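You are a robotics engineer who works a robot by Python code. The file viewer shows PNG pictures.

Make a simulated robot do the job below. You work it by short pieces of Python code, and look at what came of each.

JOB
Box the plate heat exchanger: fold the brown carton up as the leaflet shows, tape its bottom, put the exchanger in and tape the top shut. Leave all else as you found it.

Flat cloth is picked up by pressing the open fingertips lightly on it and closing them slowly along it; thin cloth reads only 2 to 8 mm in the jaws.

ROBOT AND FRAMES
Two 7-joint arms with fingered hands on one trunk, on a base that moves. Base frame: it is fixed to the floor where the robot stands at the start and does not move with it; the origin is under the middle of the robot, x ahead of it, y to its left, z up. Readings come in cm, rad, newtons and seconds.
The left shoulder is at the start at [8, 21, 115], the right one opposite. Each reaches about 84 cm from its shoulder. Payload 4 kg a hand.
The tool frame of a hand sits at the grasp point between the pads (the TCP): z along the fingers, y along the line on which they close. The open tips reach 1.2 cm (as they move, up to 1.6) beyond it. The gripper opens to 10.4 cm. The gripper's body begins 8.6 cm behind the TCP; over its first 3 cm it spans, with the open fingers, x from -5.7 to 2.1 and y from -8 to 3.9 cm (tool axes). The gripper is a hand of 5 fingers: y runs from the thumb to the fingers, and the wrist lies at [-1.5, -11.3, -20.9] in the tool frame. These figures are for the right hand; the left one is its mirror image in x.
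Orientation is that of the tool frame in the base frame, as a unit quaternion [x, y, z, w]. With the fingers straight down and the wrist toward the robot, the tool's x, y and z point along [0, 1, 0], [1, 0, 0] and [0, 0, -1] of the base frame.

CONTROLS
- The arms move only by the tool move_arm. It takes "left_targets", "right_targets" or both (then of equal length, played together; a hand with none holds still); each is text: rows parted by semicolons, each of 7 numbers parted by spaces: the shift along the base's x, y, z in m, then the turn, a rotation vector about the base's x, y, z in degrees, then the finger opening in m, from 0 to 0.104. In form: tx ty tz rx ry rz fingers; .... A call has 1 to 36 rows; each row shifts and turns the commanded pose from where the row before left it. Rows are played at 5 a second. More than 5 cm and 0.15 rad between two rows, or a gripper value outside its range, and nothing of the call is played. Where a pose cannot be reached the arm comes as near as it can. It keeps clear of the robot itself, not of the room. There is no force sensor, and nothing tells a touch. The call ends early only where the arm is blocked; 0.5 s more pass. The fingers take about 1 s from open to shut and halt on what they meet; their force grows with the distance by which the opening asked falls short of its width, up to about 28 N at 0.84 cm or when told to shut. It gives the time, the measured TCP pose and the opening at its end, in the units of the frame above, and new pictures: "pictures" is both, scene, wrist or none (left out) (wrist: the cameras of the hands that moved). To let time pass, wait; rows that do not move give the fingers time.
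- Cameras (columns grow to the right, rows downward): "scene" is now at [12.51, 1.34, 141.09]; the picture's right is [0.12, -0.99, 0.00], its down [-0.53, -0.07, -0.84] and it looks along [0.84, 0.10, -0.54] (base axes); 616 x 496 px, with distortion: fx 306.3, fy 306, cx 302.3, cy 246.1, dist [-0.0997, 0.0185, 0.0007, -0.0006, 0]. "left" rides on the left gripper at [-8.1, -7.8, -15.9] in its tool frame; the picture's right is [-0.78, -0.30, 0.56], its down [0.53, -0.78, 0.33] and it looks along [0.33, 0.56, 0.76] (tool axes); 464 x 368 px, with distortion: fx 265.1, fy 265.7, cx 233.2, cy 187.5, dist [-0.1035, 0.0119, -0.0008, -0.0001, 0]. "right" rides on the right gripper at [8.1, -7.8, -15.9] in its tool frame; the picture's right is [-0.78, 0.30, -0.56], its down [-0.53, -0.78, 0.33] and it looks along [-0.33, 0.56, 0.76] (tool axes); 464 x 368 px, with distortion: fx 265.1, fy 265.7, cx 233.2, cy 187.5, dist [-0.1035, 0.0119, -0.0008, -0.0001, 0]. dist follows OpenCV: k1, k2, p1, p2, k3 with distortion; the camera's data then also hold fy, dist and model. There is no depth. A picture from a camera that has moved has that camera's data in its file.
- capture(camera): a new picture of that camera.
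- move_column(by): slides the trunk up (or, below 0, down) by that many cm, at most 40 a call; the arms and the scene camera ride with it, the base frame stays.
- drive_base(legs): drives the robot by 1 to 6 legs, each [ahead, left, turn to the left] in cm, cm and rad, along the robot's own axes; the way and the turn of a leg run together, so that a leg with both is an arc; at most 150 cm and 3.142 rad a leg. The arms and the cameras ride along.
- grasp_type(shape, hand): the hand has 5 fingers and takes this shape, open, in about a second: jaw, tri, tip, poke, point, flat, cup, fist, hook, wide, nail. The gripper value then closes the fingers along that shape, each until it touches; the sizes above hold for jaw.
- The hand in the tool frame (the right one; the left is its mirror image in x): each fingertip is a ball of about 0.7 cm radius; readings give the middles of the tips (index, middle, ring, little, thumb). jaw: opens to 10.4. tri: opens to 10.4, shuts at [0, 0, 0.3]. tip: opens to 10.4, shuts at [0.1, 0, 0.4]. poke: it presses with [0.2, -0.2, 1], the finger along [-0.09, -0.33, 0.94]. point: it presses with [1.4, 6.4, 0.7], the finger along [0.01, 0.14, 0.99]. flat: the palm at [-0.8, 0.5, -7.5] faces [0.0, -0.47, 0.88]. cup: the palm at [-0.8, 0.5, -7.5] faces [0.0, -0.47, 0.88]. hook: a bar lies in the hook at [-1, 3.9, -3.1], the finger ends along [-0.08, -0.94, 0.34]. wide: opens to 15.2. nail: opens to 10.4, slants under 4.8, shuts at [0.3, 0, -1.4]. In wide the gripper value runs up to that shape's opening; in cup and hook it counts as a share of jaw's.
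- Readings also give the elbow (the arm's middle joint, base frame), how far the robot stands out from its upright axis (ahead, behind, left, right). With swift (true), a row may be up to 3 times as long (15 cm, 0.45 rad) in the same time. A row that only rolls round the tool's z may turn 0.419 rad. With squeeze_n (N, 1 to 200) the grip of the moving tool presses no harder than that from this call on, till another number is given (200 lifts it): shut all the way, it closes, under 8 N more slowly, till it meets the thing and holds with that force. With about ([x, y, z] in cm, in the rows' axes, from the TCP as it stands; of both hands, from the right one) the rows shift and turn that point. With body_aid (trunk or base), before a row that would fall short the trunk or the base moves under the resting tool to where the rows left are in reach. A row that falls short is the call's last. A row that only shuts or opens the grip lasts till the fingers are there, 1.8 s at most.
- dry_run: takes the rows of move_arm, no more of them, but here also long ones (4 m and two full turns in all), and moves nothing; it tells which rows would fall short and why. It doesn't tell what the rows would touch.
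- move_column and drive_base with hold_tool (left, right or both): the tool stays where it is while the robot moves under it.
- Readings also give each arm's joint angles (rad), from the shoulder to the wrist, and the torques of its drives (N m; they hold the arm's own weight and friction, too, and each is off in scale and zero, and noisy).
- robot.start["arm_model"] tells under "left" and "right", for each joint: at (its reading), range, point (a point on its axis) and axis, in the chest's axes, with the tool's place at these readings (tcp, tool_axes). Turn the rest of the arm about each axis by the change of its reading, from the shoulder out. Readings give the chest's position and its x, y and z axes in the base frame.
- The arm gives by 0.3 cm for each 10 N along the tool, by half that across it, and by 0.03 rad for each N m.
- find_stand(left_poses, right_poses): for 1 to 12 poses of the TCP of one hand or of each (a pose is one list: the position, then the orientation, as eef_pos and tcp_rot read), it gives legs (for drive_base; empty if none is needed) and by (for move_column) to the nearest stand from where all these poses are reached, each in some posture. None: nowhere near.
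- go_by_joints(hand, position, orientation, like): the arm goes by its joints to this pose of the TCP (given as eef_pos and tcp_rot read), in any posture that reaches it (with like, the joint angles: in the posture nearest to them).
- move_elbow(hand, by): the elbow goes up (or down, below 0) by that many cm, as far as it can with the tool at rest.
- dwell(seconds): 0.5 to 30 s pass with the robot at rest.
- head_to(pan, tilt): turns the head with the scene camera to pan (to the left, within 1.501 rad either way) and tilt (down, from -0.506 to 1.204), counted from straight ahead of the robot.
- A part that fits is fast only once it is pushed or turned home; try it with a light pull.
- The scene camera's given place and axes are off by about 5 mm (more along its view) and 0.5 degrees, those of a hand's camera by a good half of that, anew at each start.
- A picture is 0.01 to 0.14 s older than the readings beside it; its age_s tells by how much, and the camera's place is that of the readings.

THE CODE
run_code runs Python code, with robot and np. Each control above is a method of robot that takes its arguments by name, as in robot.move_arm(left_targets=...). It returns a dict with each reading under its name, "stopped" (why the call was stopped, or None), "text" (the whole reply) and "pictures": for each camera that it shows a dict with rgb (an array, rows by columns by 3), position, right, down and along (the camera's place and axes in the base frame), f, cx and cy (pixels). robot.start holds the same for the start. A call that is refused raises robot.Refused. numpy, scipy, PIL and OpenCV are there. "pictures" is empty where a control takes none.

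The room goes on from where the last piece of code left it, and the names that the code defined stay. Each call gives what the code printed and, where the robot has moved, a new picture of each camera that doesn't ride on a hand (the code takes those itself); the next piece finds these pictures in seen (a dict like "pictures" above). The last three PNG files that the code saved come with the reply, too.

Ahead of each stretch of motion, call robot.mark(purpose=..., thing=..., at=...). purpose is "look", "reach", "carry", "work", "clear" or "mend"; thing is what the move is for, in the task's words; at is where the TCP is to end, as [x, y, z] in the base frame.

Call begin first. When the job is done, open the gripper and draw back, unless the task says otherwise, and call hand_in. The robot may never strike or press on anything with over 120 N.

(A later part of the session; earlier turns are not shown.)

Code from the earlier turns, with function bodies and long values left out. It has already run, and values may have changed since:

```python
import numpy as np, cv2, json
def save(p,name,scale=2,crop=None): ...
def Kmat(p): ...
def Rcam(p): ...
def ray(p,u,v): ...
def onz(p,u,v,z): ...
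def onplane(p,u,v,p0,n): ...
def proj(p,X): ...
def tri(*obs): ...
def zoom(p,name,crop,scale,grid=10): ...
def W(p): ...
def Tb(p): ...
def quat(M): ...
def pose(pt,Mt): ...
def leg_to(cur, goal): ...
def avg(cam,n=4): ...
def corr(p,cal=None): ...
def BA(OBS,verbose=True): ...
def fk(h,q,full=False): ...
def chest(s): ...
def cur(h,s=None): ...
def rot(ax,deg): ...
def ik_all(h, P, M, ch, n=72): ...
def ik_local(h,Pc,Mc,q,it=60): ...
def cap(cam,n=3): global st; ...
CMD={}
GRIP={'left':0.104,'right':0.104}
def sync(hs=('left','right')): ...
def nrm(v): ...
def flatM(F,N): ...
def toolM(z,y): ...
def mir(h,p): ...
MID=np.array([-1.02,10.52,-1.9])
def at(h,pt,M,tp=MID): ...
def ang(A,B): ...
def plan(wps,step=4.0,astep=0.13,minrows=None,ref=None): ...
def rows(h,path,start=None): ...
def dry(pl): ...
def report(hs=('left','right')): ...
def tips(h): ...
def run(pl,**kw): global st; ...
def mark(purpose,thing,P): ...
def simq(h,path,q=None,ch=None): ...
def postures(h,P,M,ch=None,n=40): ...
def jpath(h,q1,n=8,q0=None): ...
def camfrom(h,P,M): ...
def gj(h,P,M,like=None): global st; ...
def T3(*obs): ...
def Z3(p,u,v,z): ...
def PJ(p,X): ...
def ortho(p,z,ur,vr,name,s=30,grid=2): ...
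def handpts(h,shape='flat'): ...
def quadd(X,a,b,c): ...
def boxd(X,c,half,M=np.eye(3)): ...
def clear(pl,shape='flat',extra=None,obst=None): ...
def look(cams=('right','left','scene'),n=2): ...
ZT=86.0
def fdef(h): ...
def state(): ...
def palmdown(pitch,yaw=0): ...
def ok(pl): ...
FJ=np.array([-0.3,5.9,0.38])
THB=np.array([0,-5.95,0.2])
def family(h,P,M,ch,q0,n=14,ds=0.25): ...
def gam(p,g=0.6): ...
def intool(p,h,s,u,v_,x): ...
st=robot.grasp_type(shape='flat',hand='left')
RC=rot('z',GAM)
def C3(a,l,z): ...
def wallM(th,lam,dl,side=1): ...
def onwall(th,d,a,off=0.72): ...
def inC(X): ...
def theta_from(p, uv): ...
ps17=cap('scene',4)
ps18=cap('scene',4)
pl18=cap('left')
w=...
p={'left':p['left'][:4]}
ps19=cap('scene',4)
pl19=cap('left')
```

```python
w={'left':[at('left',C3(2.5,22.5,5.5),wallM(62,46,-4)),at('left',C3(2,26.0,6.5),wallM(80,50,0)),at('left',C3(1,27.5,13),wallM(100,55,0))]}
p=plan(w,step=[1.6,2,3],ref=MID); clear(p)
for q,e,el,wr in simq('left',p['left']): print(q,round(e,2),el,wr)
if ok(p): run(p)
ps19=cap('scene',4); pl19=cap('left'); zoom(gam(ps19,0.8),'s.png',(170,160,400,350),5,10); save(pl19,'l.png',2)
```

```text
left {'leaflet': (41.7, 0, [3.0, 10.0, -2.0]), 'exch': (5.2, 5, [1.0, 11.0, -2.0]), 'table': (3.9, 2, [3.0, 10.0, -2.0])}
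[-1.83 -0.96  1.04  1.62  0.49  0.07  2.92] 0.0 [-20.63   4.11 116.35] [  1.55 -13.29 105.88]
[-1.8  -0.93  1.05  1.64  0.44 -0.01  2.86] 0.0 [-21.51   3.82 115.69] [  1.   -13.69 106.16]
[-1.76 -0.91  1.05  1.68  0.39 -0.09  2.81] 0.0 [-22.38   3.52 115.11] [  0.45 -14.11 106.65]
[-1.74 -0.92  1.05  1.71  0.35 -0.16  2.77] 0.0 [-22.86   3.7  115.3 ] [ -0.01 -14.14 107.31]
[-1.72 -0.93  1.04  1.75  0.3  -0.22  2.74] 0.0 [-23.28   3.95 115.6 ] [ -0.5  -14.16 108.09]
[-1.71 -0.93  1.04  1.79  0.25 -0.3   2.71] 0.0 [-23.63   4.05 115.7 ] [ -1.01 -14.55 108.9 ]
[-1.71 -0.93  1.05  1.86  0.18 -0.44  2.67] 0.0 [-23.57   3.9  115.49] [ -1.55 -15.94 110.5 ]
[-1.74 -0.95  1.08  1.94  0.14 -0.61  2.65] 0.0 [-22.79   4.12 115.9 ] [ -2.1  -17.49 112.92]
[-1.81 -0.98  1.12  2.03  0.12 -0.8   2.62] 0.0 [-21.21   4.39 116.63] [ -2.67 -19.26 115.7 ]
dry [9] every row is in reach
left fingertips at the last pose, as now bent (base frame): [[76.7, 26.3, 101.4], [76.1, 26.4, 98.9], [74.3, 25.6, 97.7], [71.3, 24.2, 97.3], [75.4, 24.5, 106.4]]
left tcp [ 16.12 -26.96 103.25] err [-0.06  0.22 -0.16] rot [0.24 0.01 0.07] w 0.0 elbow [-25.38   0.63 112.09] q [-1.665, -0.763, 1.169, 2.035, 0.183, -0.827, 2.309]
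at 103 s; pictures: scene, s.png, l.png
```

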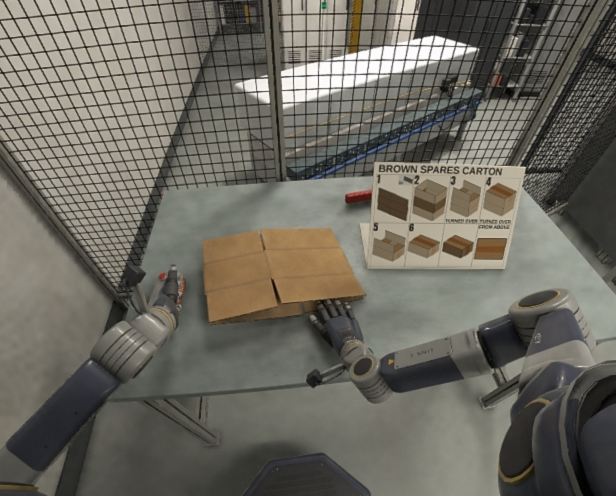

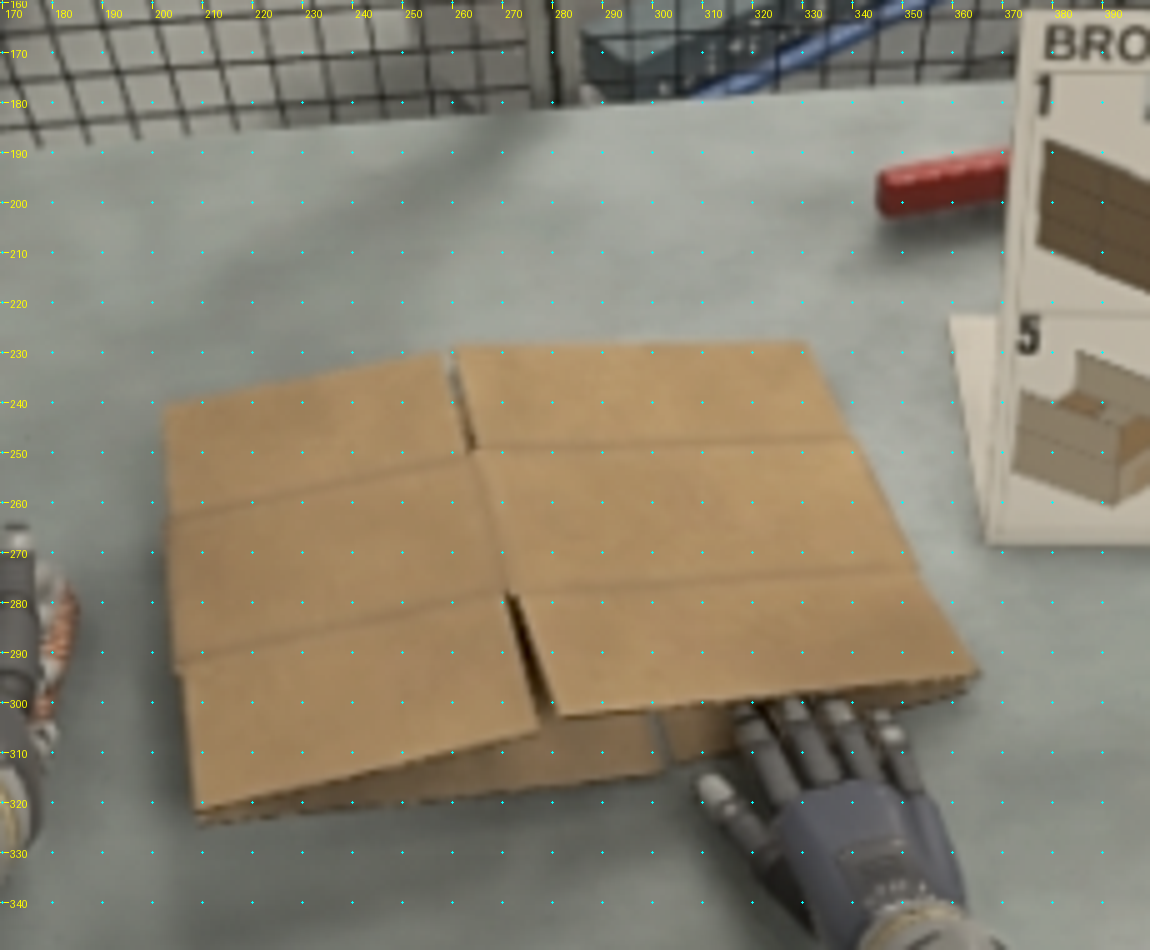

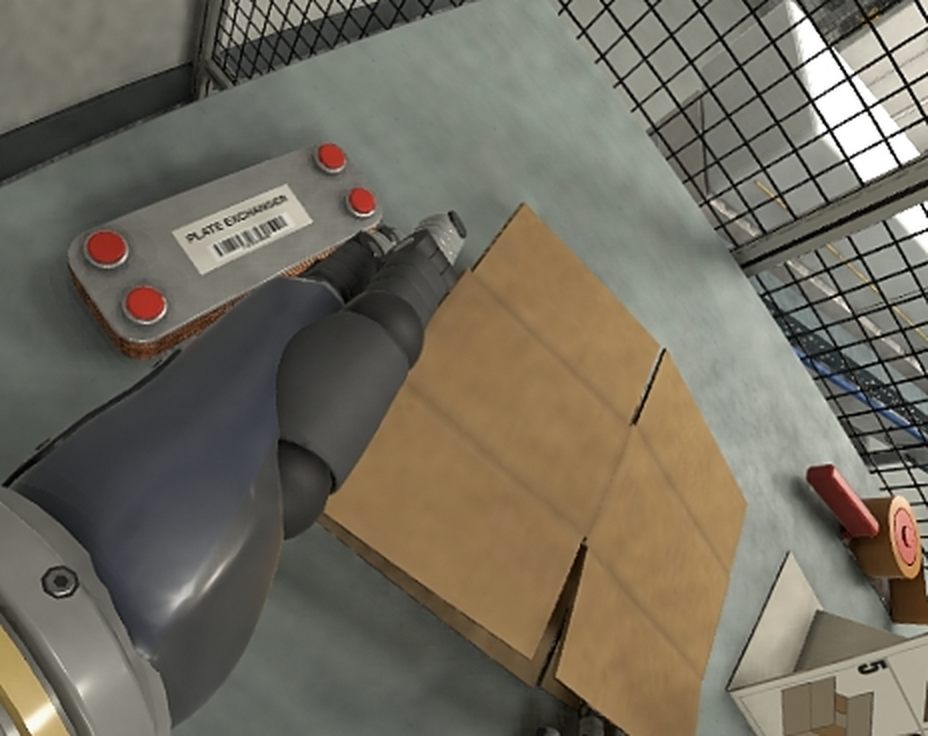

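```python
print(theta_from(ps19,[208.3,321]))
def cageM(beta,lam):
    b,la=np.radians(beta),np.radians(lam); zc=np.array([0,-np.cos(b),-np.sin(b)]); y=np.array([0,np.sin(b),-np.cos(b)])
    return RC@toolM(zc*np.cos(la)+np.array([1,0,0])*np.sin(la),y)
FJm=np.array([-1.1,5.9,0.38])
def cage(th,d,beta,lam=15,a=3.8,off=0.87): return at('left',onwall(th,d,a,off),cageM(beta,lam),FJm)
Ppre=at('left',C3(3,28.5,11),cageM(22,15),FJm)
c,Rc=chest(st); q1,e=ik_local('left',Rc.T@(Ppre[0]-c),Rc.T@Ppre[1],[1.1,0.9,-1.5,1.1,2.0,-1.1,1.4]); print(q1,e); jpath('left',q1,9)
sv=dict(CMD); CMD['left']=Ppre
wc={'left':[at('left',C3(3,26.3,5.6),cageM(10,15),FJm),at('left',C3(3,21.3,4.6),cageM(3,15),FJm),cage(28,3.3,4),cage(45,4.2,12),cage(65,5,27),cage(90,5.5,50),cage(90,5.5,57)]}
pc=plan(wc,step=[2.5,2,2.5,2.5,2.5,2.5,1],ref=FJm); CMD.update(sv)
fing=np.array([[*mir('left',[x,y,z]),0.8] for x in (0.6,-1.1,-2.8,-4.3) for y,z in ((5.9,0.3),(5,-2),(4.2,-4.5),(3,-7))]+[[0,y,z,0.9] for y,z in ((-5.9,0.2),(-5,-2),(-3.8,-5))])
clear(pc,'jaw',{'left':fing})
for q,e,el,wr in simq('left',pc['left'],q1)[::3]: print(q,round(e,2),el,wr)
```

```text
(np.float64(0.3887343920757122), np.float64(20.0))
[ 1.04  1.29 -1.67  1.34  1.73 -0.99  2.14] 0.00020772270482216106
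   tcp [ 15.78 -27.13 103.52] mid [ 20.61 -18.59  99.15] elbow [-25.34   0.55 111.82]
   tcp [  8.41 -34.49  94.52] mid [ 10.25 -28.04  86.14] elbow [-30.67  -5.94 107.38]
   tcp [  5.85 -46.22  96.12] mid [  5.83 -43.41  85.75] elbow [-31.16 -13.72 104.31]
   tcp [  8.09 -55.34 104.66] mid [  7.83 -55.86  93.94] elbow [-26.86 -19.92 102.92]
   tcp [ 11.85 -59.15 114.1 ] mid [ 12.37 -61.44 103.62] elbow [-19.48 -22.11 103.48]
   tcp [ 15.65 -58.28 119.13] mid [ 17.11 -60.45 108.71] elbow [-11.87 -19.18 106.12]
   tcp [ 20.15 -52.58 117.53] mid [ 21.96 -52.88 106.94] elbow [ -7.1  -11.87 110.81]
   tcp [ 24.53 -39.77 110.73] mid [ 25.23 -37.12 100.35] elbow [ -7.31  -2.64 117.25]
   tcp [ 24.04 -18.73 102.71] mid [ 21.62 -13.69  93.55] elbow [-12.77   5.24 124.95]
left {'leaflet': (17.7, 21, [0.0, -6.0, 0.0]), 'exch': (2.9, 2, [-1.0, 5.0, -2.0]), 'table': (3.8, 5, [4.0, 6.0, 0.0])}
[ 1.06  1.2  -1.67  1.28  1.76 -0.96  2.03] 0.0 [-13.48   4.68 122.43] [ 14.55  -4.91 117.32]
[ 1.04  1.03 -1.61  1.14  1.87 -0.94  1.81] 0.0 [-14.15   2.37 117.5 ] [ 14.41  -4.32 110.9 ]
[ 0.97  0.98 -1.58  1.12  1.9  -0.9   1.81] 0.0 [-13.     0.92 116.3 ] [ 15.22  -7.19 109.81]
[ 0.91  1.13 -1.6   1.25  1.84 -0.86  2.07] 0.0 [-10.39   1.85 120.14] [ 16.52 -10.93 116.06]
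[ 0.74  1.34 -1.66  1.34  1.71 -0.85  2.45] 0.0 [ -5.27   0.49 126.3 ] [ 17.83 -18.42 122.68]
[ 0.49  1.52 -1.7   1.29  1.63 -0.96  2.72] 0.0 [ -0.02  -4.75 131.68] [ 19.44 -27.3  127.6 ]
[ 0.12  1.62 -1.76  1.02  1.62 -1.17  2.83] 0.0 [  4.07 -15.12 134.85] [ 21.6  -39.19 130.68]
[-0.24  1.62 -1.85  0.6   1.61 -1.42  2.74] 0.01 [  4.21 -25.77 135.04] [ 23.32 -48.66 131.16]
at 103 s; pictures: none, as the robot has not moved
```

```python
wc2={'left':[Ppre]+wc['left']}
pc2=plan(wc2,step=[3,2.5,2,2.5,2.5,2.5,2.5,1],ref=FJm); ok(pc2)
for x,el in family('left',*CMD['left'],chest(st),st['left_joint angles'],24,0.25)[::2]: print('  ',x,el)
```

```text
dry [30] every row is in reach
left fingertips at the last pose, as now bent (base frame): [[91.1, 10.1, 105.4], [89.2, 9.2, 103.9], [87.7, 7.4, 104.2], [86.3, 4.9, 106.0], [94.0, 9.7, 110.0]]
   [ 1.79 -0.73 -1.19  2.02  0.16 -1.21  0.52] [-22.54 -41.36 111.12]
   [ 1.59 -0.44 -1.22  2.02  0.23 -1.14  0.85] [-26.87 -34.28 106.07]
   [ 1.3  -0.22 -1.09  2.02  0.27 -1.08  1.11] [-29.03 -27.54 103.85]
   [ 0.93 -0.13 -0.8   2.02  0.28 -1.05  1.23] [-29.64 -24.22 103.36]
   [ 0.56 -0.1  -0.47  2.02  0.28 -1.04  1.29] [-29.83 -22.61 103.25]
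   [ 0.2  -0.09 -0.13  2.02  0.28 -1.03  1.33] [-29.93 -21.5  103.22]
   [-0.16 -0.09  0.21  2.02  0.29 -1.02  1.36] [-30.   -20.49 103.23]
   [-0.53 -0.1   0.55  2.02  0.29 -1.01  1.41] [-30.05 -19.31 103.27]
   [-0.9  -0.14  0.88  2.02  0.29 -0.99  1.47] [-30.06 -17.44 103.43]
   [-1.25 -0.26  1.14  2.02  0.29 -0.96  1.63] [-29.79 -13.36 104.15]
   [-1.51 -0.5   1.23  2.02  0.26 -0.89  1.94] [-28.23  -6.11 106.89]
   [-1.68 -0.76  1.19  2.02  0.2  -0.82  2.31] [-24.96   0.53 111.8 ]
   [-1.83 -1.02  1.1   2.02  0.1  -0.78  2.69] [-20.6    4.76 117.95]
at 103 s; pictures: scene
```

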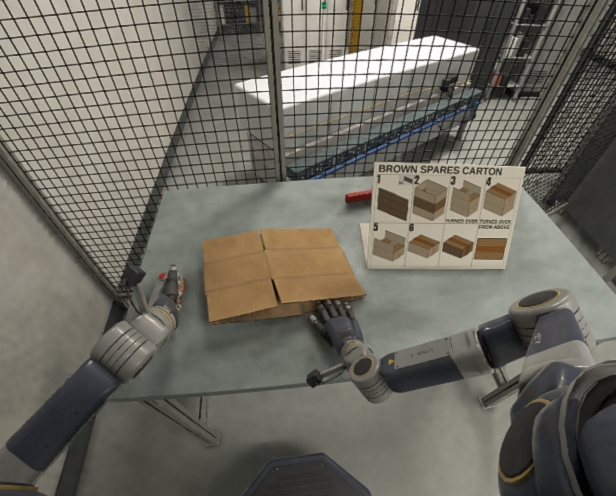

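```python
mark('reach','brown carton',wc['left'][1][0])
st=robot.grasp_type(shape='jaw',hand='left'); GRIP['left']=0.104
w={'left':[at('left',C3(3,27.0,10),cageM(22,15),FJm),at('left',C3(3,24.8,6.6),cageM(10,15),FJm),at('left',C3(3,20.3,6.0),cageM(4,15),FJm),cage(30,3.4,5)]}
p=plan(w,step=[3,2.5,2,2.5],ref=FJm); clear(p,'jaw',{'left':fing})
print([inC(P+M@mir('left',FJm)).round(1).tolist() for P,M,g in p['left']])
if ok(p): run(p)
ps20=cap('scene',3); pl20=cap('left'); zoom(gam(ps20,0.8),'s.png',(130,160,400,350),4.5,10); save(pl20,'l.png',2); print([inC(t) for t in tips('left')])
```

```text
left {'leaflet': (40.2, 13, [4.0, 6.0, 0.0]), 'exch': (4.5, 9, [-1.0, 5.0, -2.0]), 'table': (5.1, 11, [4.0, 6.0, 0.0])}
[[-0.6, 24.5, 13.8], [0.2, 25.5, 13.6], [0.9, 26.2, 13.3], [1.5, 26.7, 12.8], [2.0, 26.9, 12.2], [2.4, 27.0, 11.6], [2.7, 27.0, 10.8], [3.0, 27.0, 10.0], [3.1, 26.3, 8.2], [3.0, 24.8, 6.6], [2.9, 22.5, 6.2], [3.0, 20.3, 6.0], [3.3, 19.1, 7.1], [3.8, 18.4, 9.6]]
dry [14] every row is in reach
left fingertips at the last pose, as now bent (base frame): [[84.3, 21.4, 95.5], [83.3, 20.1, 95.3], [81.7, 19.2, 95.0], [79.3, 19.3, 95.8], [85.2, 20.6, 106.8]]
left tcp [ 26.12 -26.77 101.33] err [-0.21  0.08 -0.2 ] rot [ 0.07  0.11 -0.13] w 9.81 elbow [-11.46 -18.56 106.45] q [0.162, 0.546, 0.155, 1.248, 0.749, -1.613, 1.792]
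[array([ 5.22, 19.02,  9.66]), array([ 3.67, 18.47,  9.4 ]), array([ 2.04, 18.47,  9.38]), array([ 0.13, 19.65, 10.07]), array([ 4.65, 17.76, 21.28])]
at 110 s; pictures: scene, s.png, l.png
```

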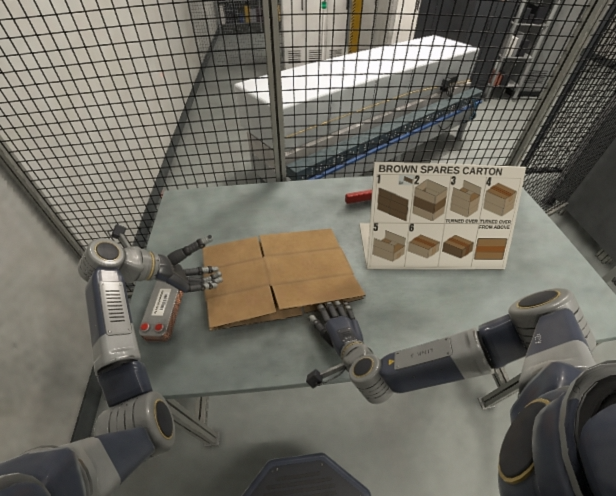

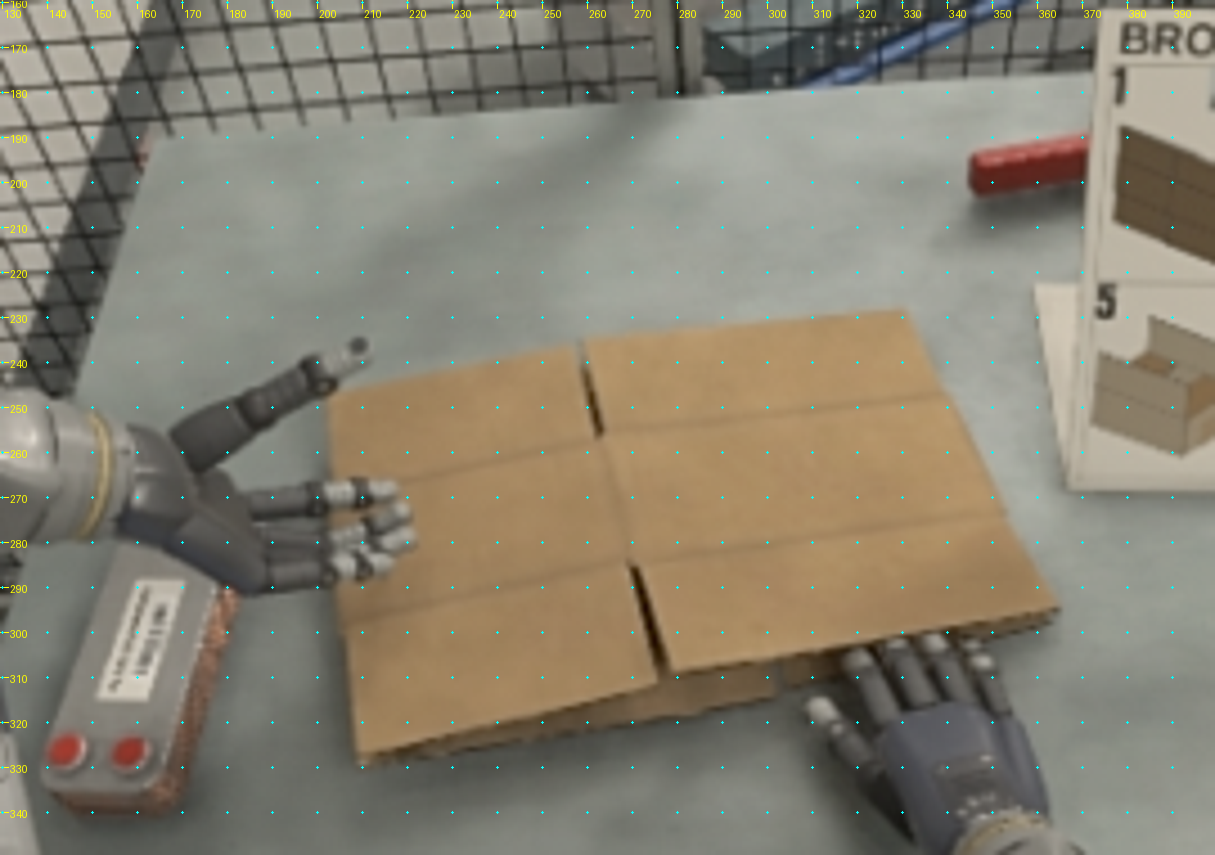

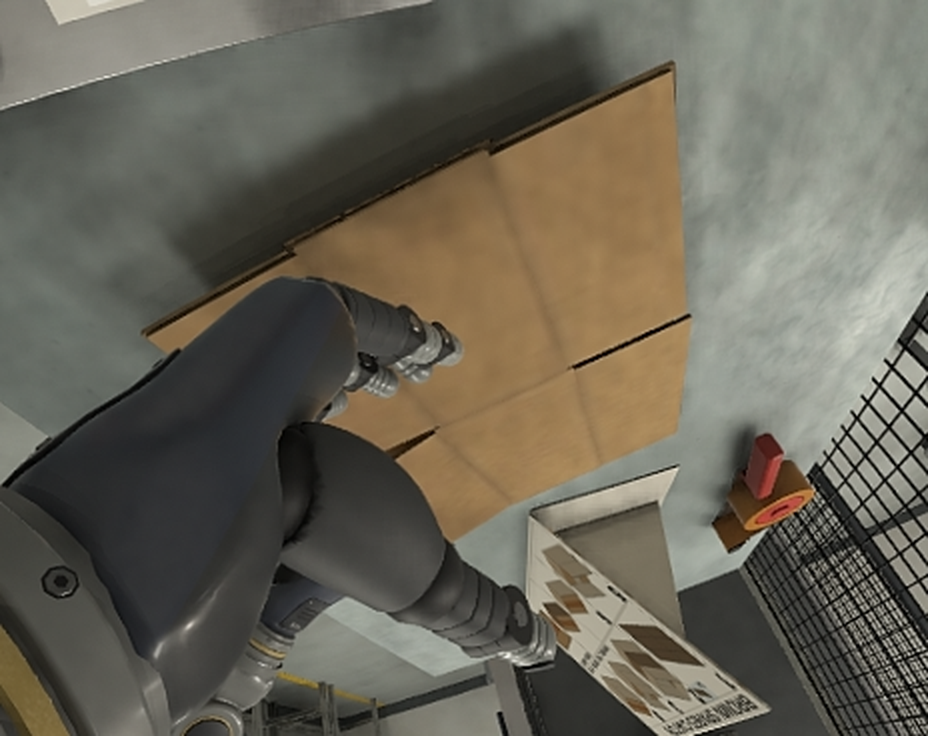

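```python
def theta_from(p,uv):
    return min(((round(float(np.linalg.norm(PJ(p,C3(-8.35,24.3*np.cos(np.radians(t))-0.3,0.35+24.3*np.sin(np.radians(t))))[0]-uv)),2),float(t)) for t in np.arange(0,170,0.25)))
print(theta_from(ps19,[208.3,321]),theta_from(ps20,[208.7,326.7]),T3((ps20,208.7,326.7),(pl20,72.5,167)),inC(T3((ps20,202.3,247),(pl20,336.5,34))[0]))
w={'left':[at('left',C3(3,24.8,7.0),cageM(12,15),FJm),at('left',C3(3,26.0,4.6),cageM(20,15),FJm),at('left',C3(3,25.3,2.6),cageM(18,15),FJm),at('left',C3(3,22.0,2.5),cageM(8,15),FJm),cage(18,3,3),cage(30,3.4,5)]}
p=plan(w,step=[3,2,1.5,1.7,2,2.5],ref=FJm); clear(p,'jaw',{'left':fing})
print([inC(P+M@mir('left',FJm)).round(1).tolist() for P,M,g in p['left']]); ok(p)
```

```text
(0.22, 19.75) (0.9, 14.0) (array([ 13.6 , -24.18,  90.3 ]), [0.02, 0.02]) [18.98 22.62  4.28]
left {'leaflet': (40.2, 12, [4.0, 6.0, 0.0]), 'exch': (1.6, 6, [-1.0, 4.0, -4.0]), 'table': (1.6, 7, [4.0, 6.0, 0.0])}
[[3.4, 21.2, 8.9], [3.1, 23.4, 8.0], [3.0, 24.8, 7.0], [3.0, 25.6, 5.8], [3.0, 26.0, 4.6], [3.0, 25.8, 3.4], [3.0, 25.3, 2.6], [3.0, 23.8, 2.5], [3.0, 22.0, 2.5], [3.4, 21.1, 3.7], [3.8, 20.3, 5.7], [3.9, 19.4, 7.6], [3.8, 18.4, 9.6]]
dry [13] every row is in reach
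left fingertips at the last pose, as now bent (base frame): [[84.4, 21.4, 95.8], [83.3, 20.1, 95.6], [81.9, 19.2, 95.5], [79.7, 19.2, 96.2], [84.5, 20.1, 107.5]]
at 110 s; pictures: scene
```

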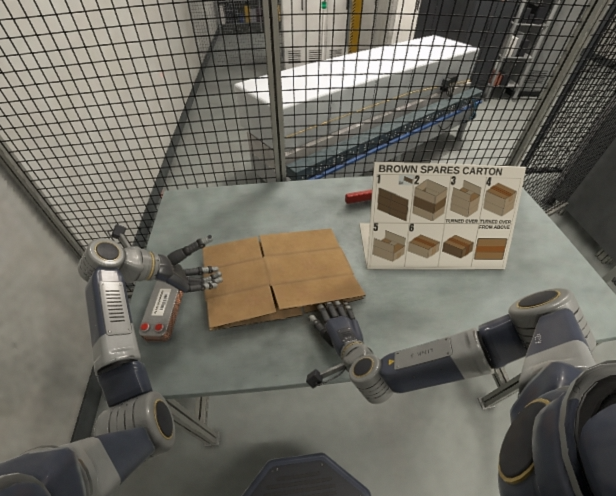

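```python
print(Z3(ps20,301.3,314.3,ZT+.15),Z3(ps20,330,228.5,ZT+.6),Z3(ps20,340,247.5,ZT+.6),Z3(ps20,352.5,273.5,ZT+.6),T3((ps20,205,300),(pl20,145,124.5)),T3((ps20,202.7,268.5),(pl20,244,76)))
GAM=8.2; RC=rot('z',GAM); OB=np.array([25.0,-45.9,ZT])
w={'left':[at('left',C3(3,24.8,7.0),cageM(12,15),FJm),at('left',C3(3,26.0,4.6),cageM(20,15),FJm),at('left',C3(3,25.4,2.6),cageM(18,15),FJm),at('left',C3(3,22.0,2.4),cageM(8,15),FJm),cage(18,3,3),cage(30,3.4,5)]}
p=plan(w,step=[3,2,1.5,1.7,2,2.5],ref=FJm); clear(p,'jaw',{'left':fing})
mark('mend','brown carton',p['left'][-1][0])
if ok(p): run(p)
ps21=cap('scene',3); pl21=cap('left'); zoom(gam(ps21,0.8),'s.png',(130,160,400,350),4.5,10); save(pl21,'l.png',2); print([inC(t) for t in tips('left')])
```

```text
[ 16.66 -46.68  86.15] [ 45.94 -59.38  86.6 ] [ 37.57 -60.96  86.6 ] [ 27.5  -62.56  86.6 ] (array([ 21.55, -22.69,  90.02]), [0.2, 0.2]) (array([ 31.12, -21.24,  90.66]), [0.04, 0.04])
left {'leaflet': (40.1, 12, [4.0, 6.0, 0.0]), 'exch': (1.4, 6, [-1.0, 4.0, -4.0]), 'table': (1.5, 7, [4.0, 6.0, 0.0])}
dry [13] every row is in reach
left fingertips at the last pose, as now bent (base frame): [[85.2, 21.5, 95.8], [84.0, 20.3, 95.6], [82.6, 19.5, 95.5], [80.3, 19.6, 96.2], [85.1, 20.3, 107.5]]
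left tcp [ 27.02 -26.71 101.48] err [-0.05  0.2  -0.05] rot [ 0.07 -0.06  0.14] w 10.31 elbow [-10.74 -18.24 106.83] q [0.183, 0.59, 0.122, 1.18, 0.764, -1.611, 1.765]
[array([ 5.4 , 19.12,  9.81]), array([ 3.85, 18.55,  9.55]), array([ 2.23, 18.55,  9.52]), array([ 0.03, 19.97,  9.76]), array([ 4.8 , 17.86, 21.43])]
at 113 s; pictures: scene, s.png, l.png
```

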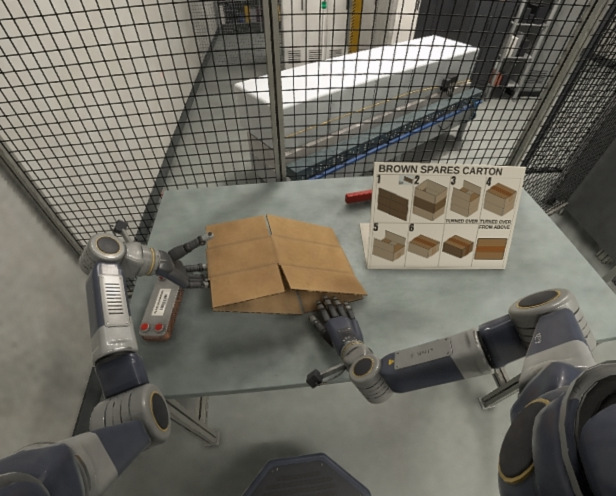

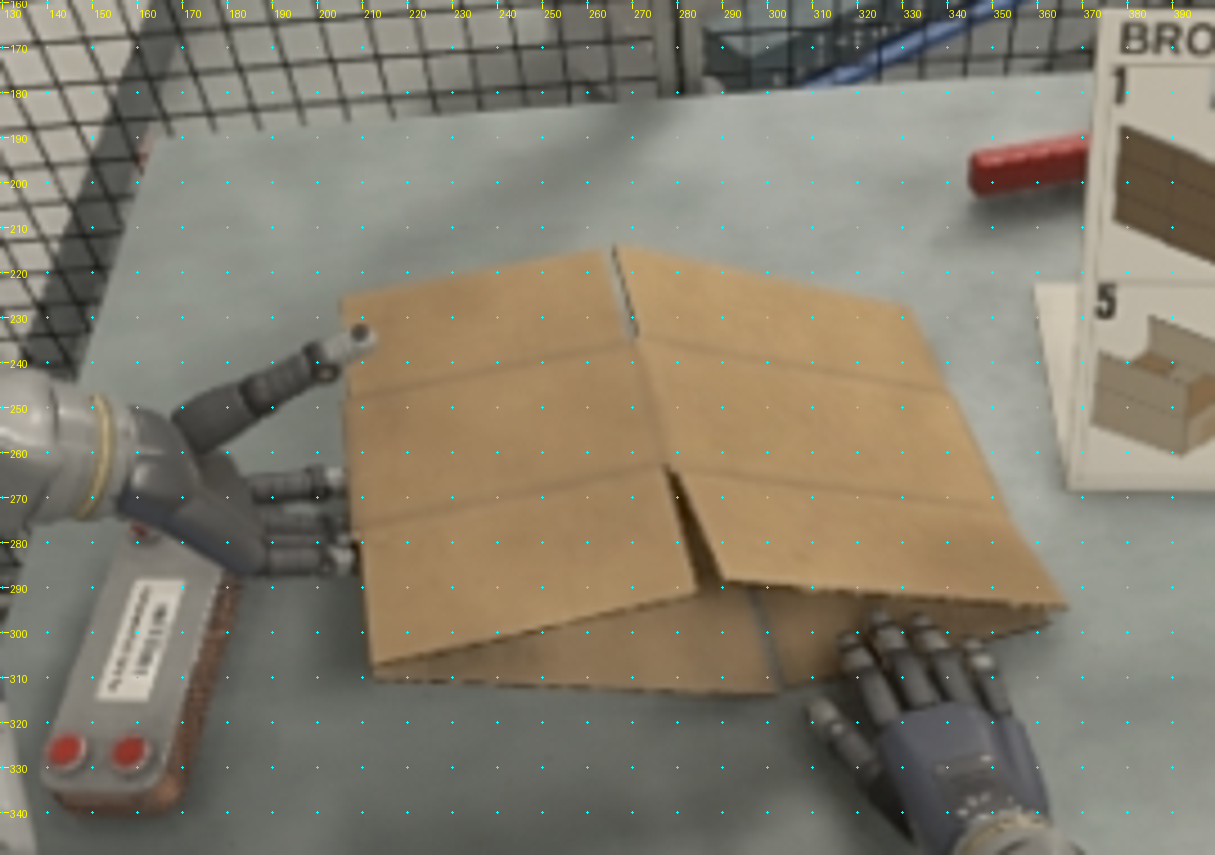

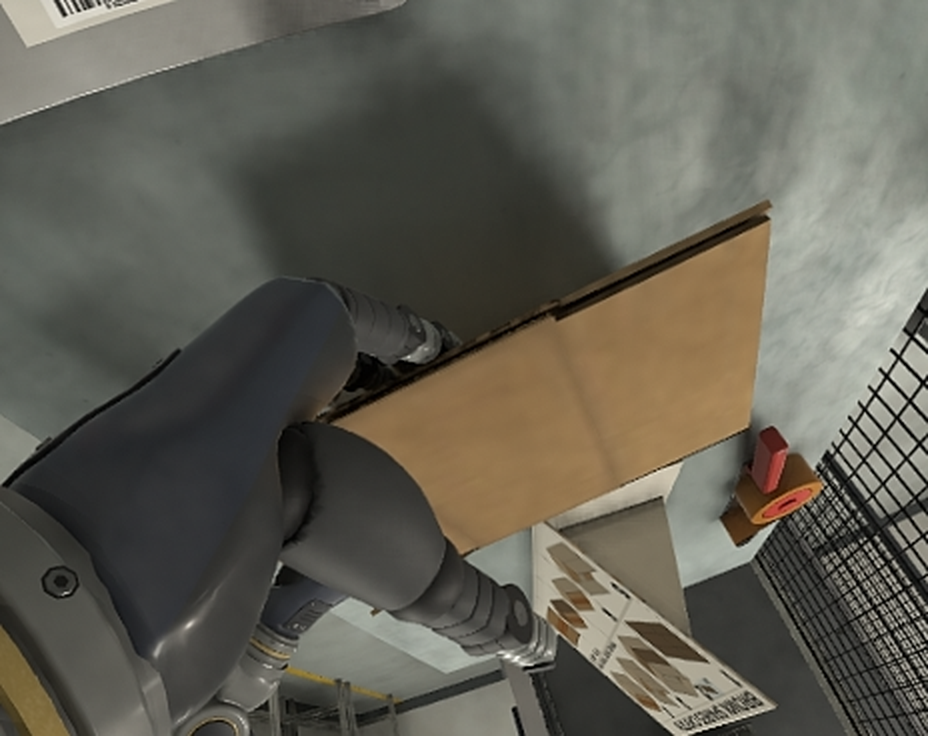

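```python
w={'left':[cage(45,4.2,12),cage(65,5,27),cage(90,5.5,51)]}
p=plan(w,step=2.5,ref=FJm); mark('work','brown carton',p['left'][-1][0])
if ok(p): run(p)
ps22=cap('scene',3); pl22=cap('left'); pr22=cap('right'); save(pr22,'r.png',2); save(pl22,'l.png',2); print([inC(t) for t in tips('left')],st['left_joint torques'])
```

```text
dry [12] every row is in reach
left fingertips at the last pose, as now bent (base frame): [[93.8, 6.0, 105.1], [92.5, 5.0, 104.6], [91.1, 4.3, 104.5], [88.9, 4.0, 105.8], [97.8, -2.3, 112.4]]
left tcp [ 30.04 -48.43 108.83] err [-0.15  0.06  0.01] rot [ 0.33  0.09 -0.23] w 10.12 elbow [ -0.23 -29.84 119.26] q [-0.379, 1.166, -0.295, 0.791, 0.159, -1.758, 2.431]
[array([ 5.28,  1.35, 19.09]), array([ 3.74,  0.96, 18.62]), array([ 2.12,  0.99, 18.61]), array([ 0.05,  1.57, 19.78]), array([ 4.68, -8.11, 26.33])] [-1.6, 17.88, -0.8, 5.75, -0.05, 0.39, 0.07]
at 116 s; pictures: scene, r.png, l.png
```

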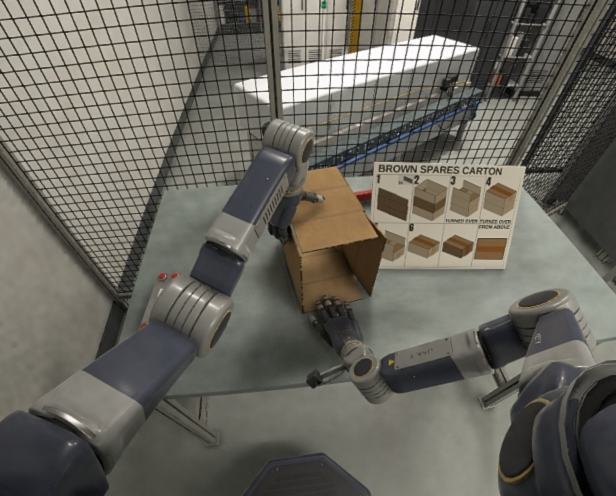

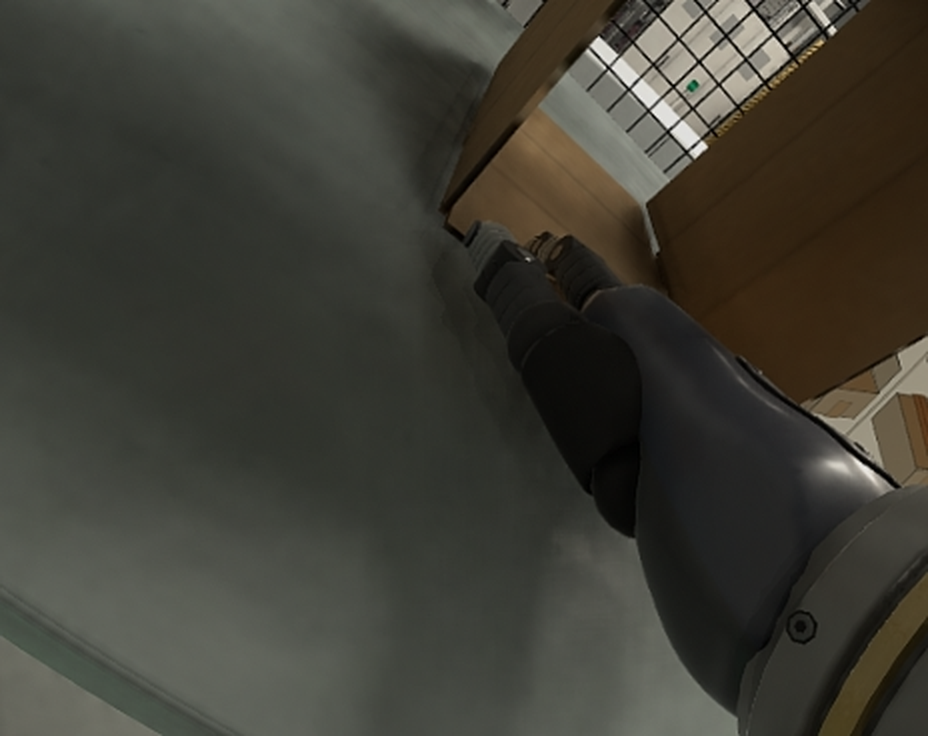

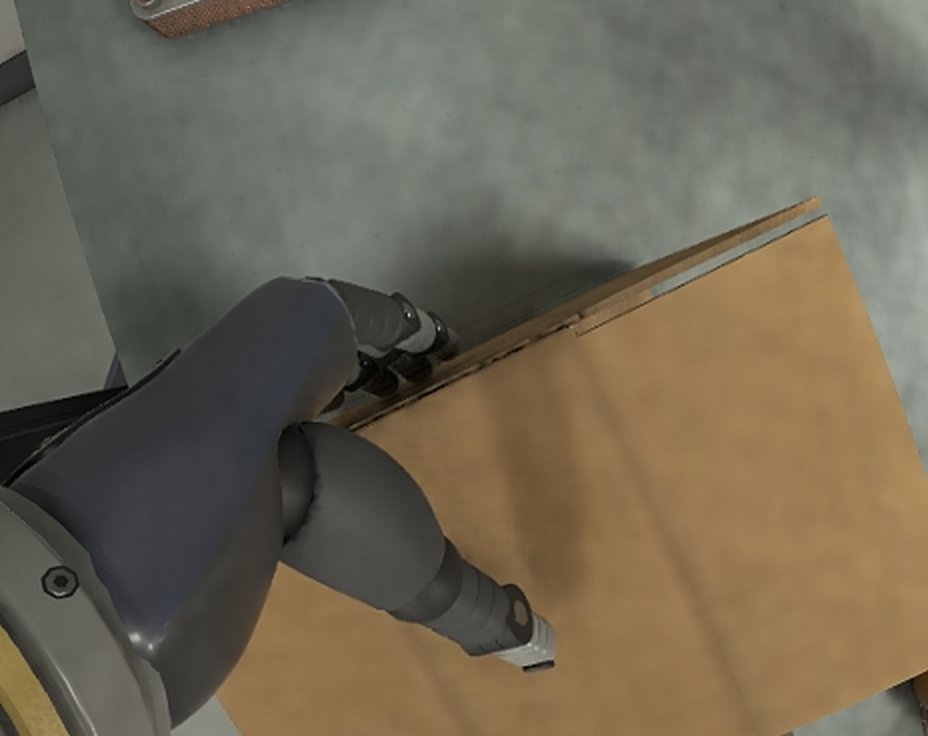

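```python
import inspect
ps=cap('scene',1); pl=cap('left',1); pr=cap('right',1)
print(MID,FJ,THB)
report()
```

```text
[-1.02 10.52 -1.9 ] [-0.3   5.9   0.38] [ 0.   -5.95  0.2 ]
left tcp [ 30.04 -48.43 108.83] err [-0.15  0.06  0.01] rot [ 0.33  0.09 -0.23] w 10.12 elbow [ -0.23 -29.84 119.26] q [-0.379, 1.166, -0.295, 0.791, 0.159, -1.758, 2.431]
right tcp [ 10.65 -53.98  82.09] err [-0.06 -0.04  0.35] rot [ 0.02 -1.06 -0.11] w 9.6 elbow [ -7.59 -81.52 117.38] q [0.784, 0.977, -2.478, 1.602, -0.429, -0.991, 2.037]
at 116 s; pictures: none, as the robot has not moved
```

```python
save(ps,'s.png',2); save(pl,'l.png',2); save(pr,'r.png',2)
print([inC(t).round(2) for t in tips('left')])
```

```text
[array([ 5.28,  1.35, 19.09]), array([ 3.74,  0.96, 18.62]), array([ 2.12,  0.99, 18.61]), array([ 0.05,  1.57, 19.78]), array([ 4.68, -8.11, 26.33])]
at 116 s; pictures: s.png, l.png, r.png
```

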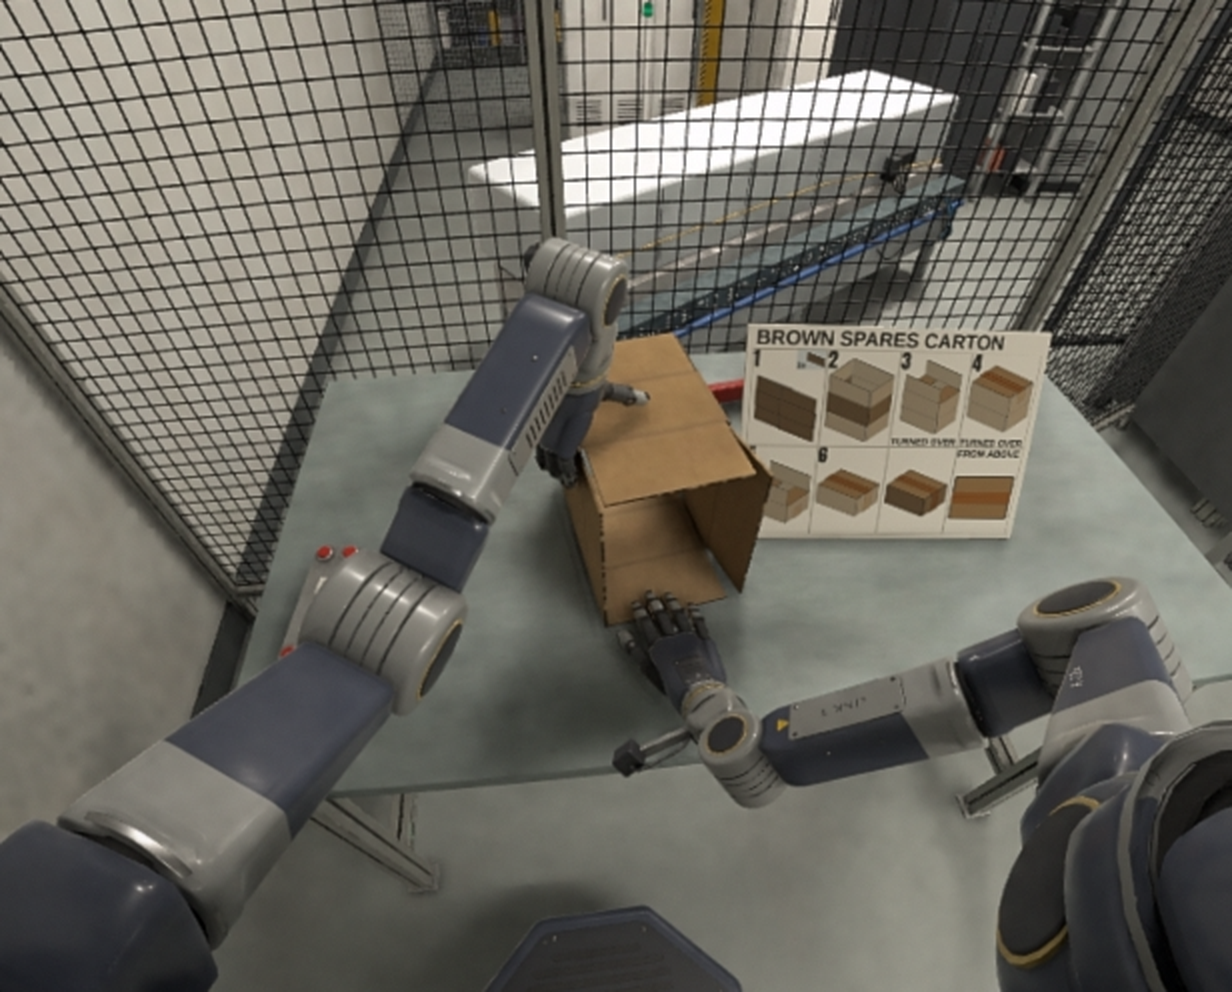

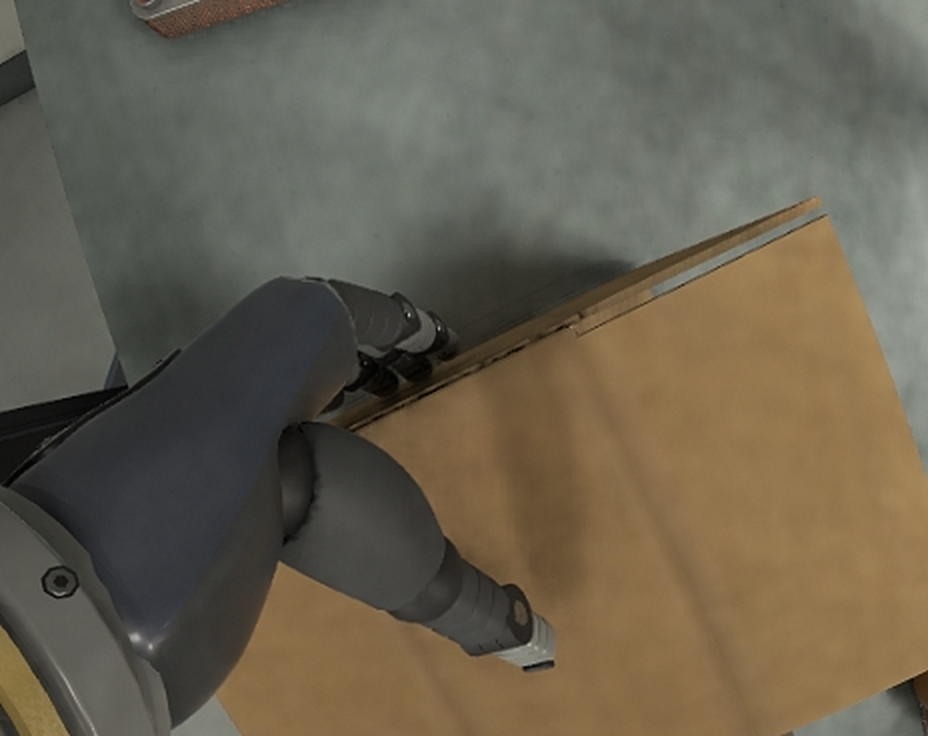

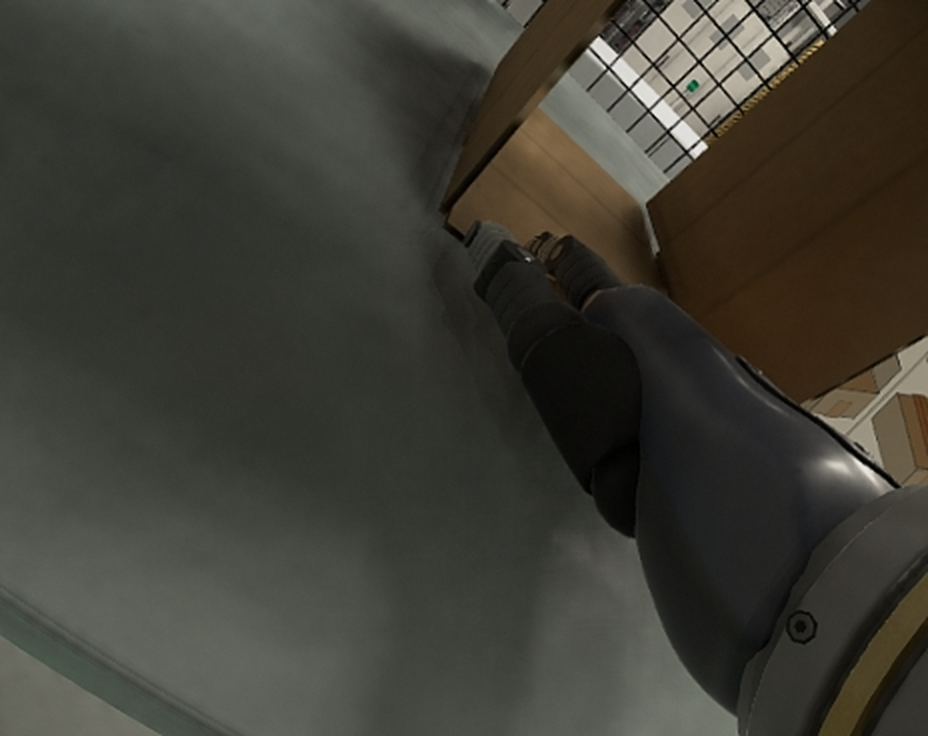

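```python
ps=cap('scene',3)
zoom(ps,'s.png',(260,150,400,330),6)
print(theta_from(ps,(302.5,252.5)))
for n,X in dict(Anear=C3(0,0,24.4),Afar=C3(9.8,0,24.4),Dnear=C3(0,-17.1,24.4),Dfar=C3(9.8,-17.1,24.4),tfl=C3(-8.35,-0.3,24.4),tfr=C3(-8.35,-16.8,24.4),tffl=C3(18.1,-0.3,24.4),tffr=C3(18.1,-16.8,24.4),bl=C3(-8.55,0,0.2),br=C3(-8.35,-16.8,0.2)).items(): print(n,PJ(ps,X)[0])
```

```text
(0.25, 89.5)
Anear [292.24 224.84]
Afar [282.43 196.69]
Dnear [365.99 210.93]
Dfar [350.35 185.1 ]
tfl [303.73 253.26]
tfr [380.32 237.32]
tffl [276.58 176.39]
tffr [337.91 166.67]
bl [302.93 314.45]
br [363.36 298.96]
at 116 s; pictures: s.png
```

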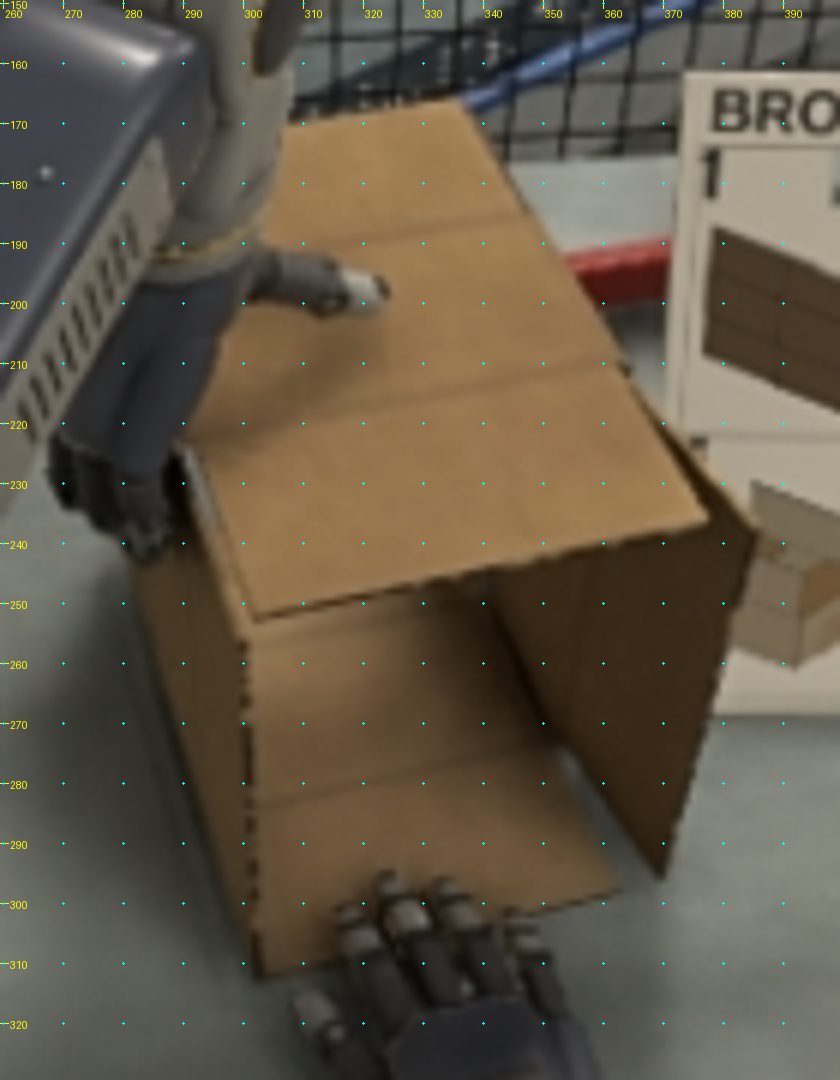

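```python
for b in (51,55,57,58,59.5):
    P,M=cage(90,5.5,b); print(b,inC(P+M@mir('left',THB)).round(2))
print(st['left_fingertips'],st['left_joint torques'])
P,M=cage(90,5.5,57.5)
p=plan({'left':[(P,M)]},minrows=3)
if ok(p):
    mark('work','brown carton',P); run(p)
    print(st['left_fingertips'],st['left_joint torques']); print([inC(t).round(2) for t in tips('left')])
    ps=cap('scene',2); zoom(ps,'s.png',(260,150,400,330),6)
```

```text
51 [ 4.82 -8.05 26.41]
55 [ 4.82 -8.57 25.77]
57 [ 4.82 -8.82 25.44]
58 [ 4.82 -8.94 25.27]
59.5 [ 4.82 -9.11 25.01]
[[-0.6, 5.91, 0.23], [1.04, 5.89, 0.42], [2.61, 5.92, 0.0], [4.28, 5.64, -1.77], [0.02, -6.0, 0.33]] [-1.6, 17.88, -0.8, 5.75, -0.05, 0.39, 0.07]
dry [3] every row is in reach
left fingertips at the last pose, as now bent (base frame): [[93.7, 6.1, 105.1], [92.5, 5.0, 104.6], [91.0, 4.3, 104.5], [89.1, 3.6, 105.8], [98.2, -3.0, 111.3]]
left tcp [ 30.23 -48.78 108.31] err [-0.03  0.16 -0.01] rot [-0.09  0.21 -0.22] w 10.11 elbow [  0.19 -31.35 121.38] q [-0.428, 1.243, -0.335, 0.634, 0.117, -1.754, 2.435]
[[-0.6, 5.91, 0.23], [1.04, 5.89, 0.42], [2.61, 5.92, 0.0], [4.28, 5.64, -1.77], [-0.01, -6.0, 0.18]] [-0.7, 17.0, -0.49, 5.78, -0.22, 0.18, -0.01]
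[array([ 5.41,  1.35, 19.07]), array([ 3.87,  1.01, 18.58]), array([ 2.24,  1.04, 18.56]), array([ 0.18,  1.5 , 19.8 ]), array([ 4.81, -8.75, 25.39])]
at 118 s; pictures: scene, s.png
```

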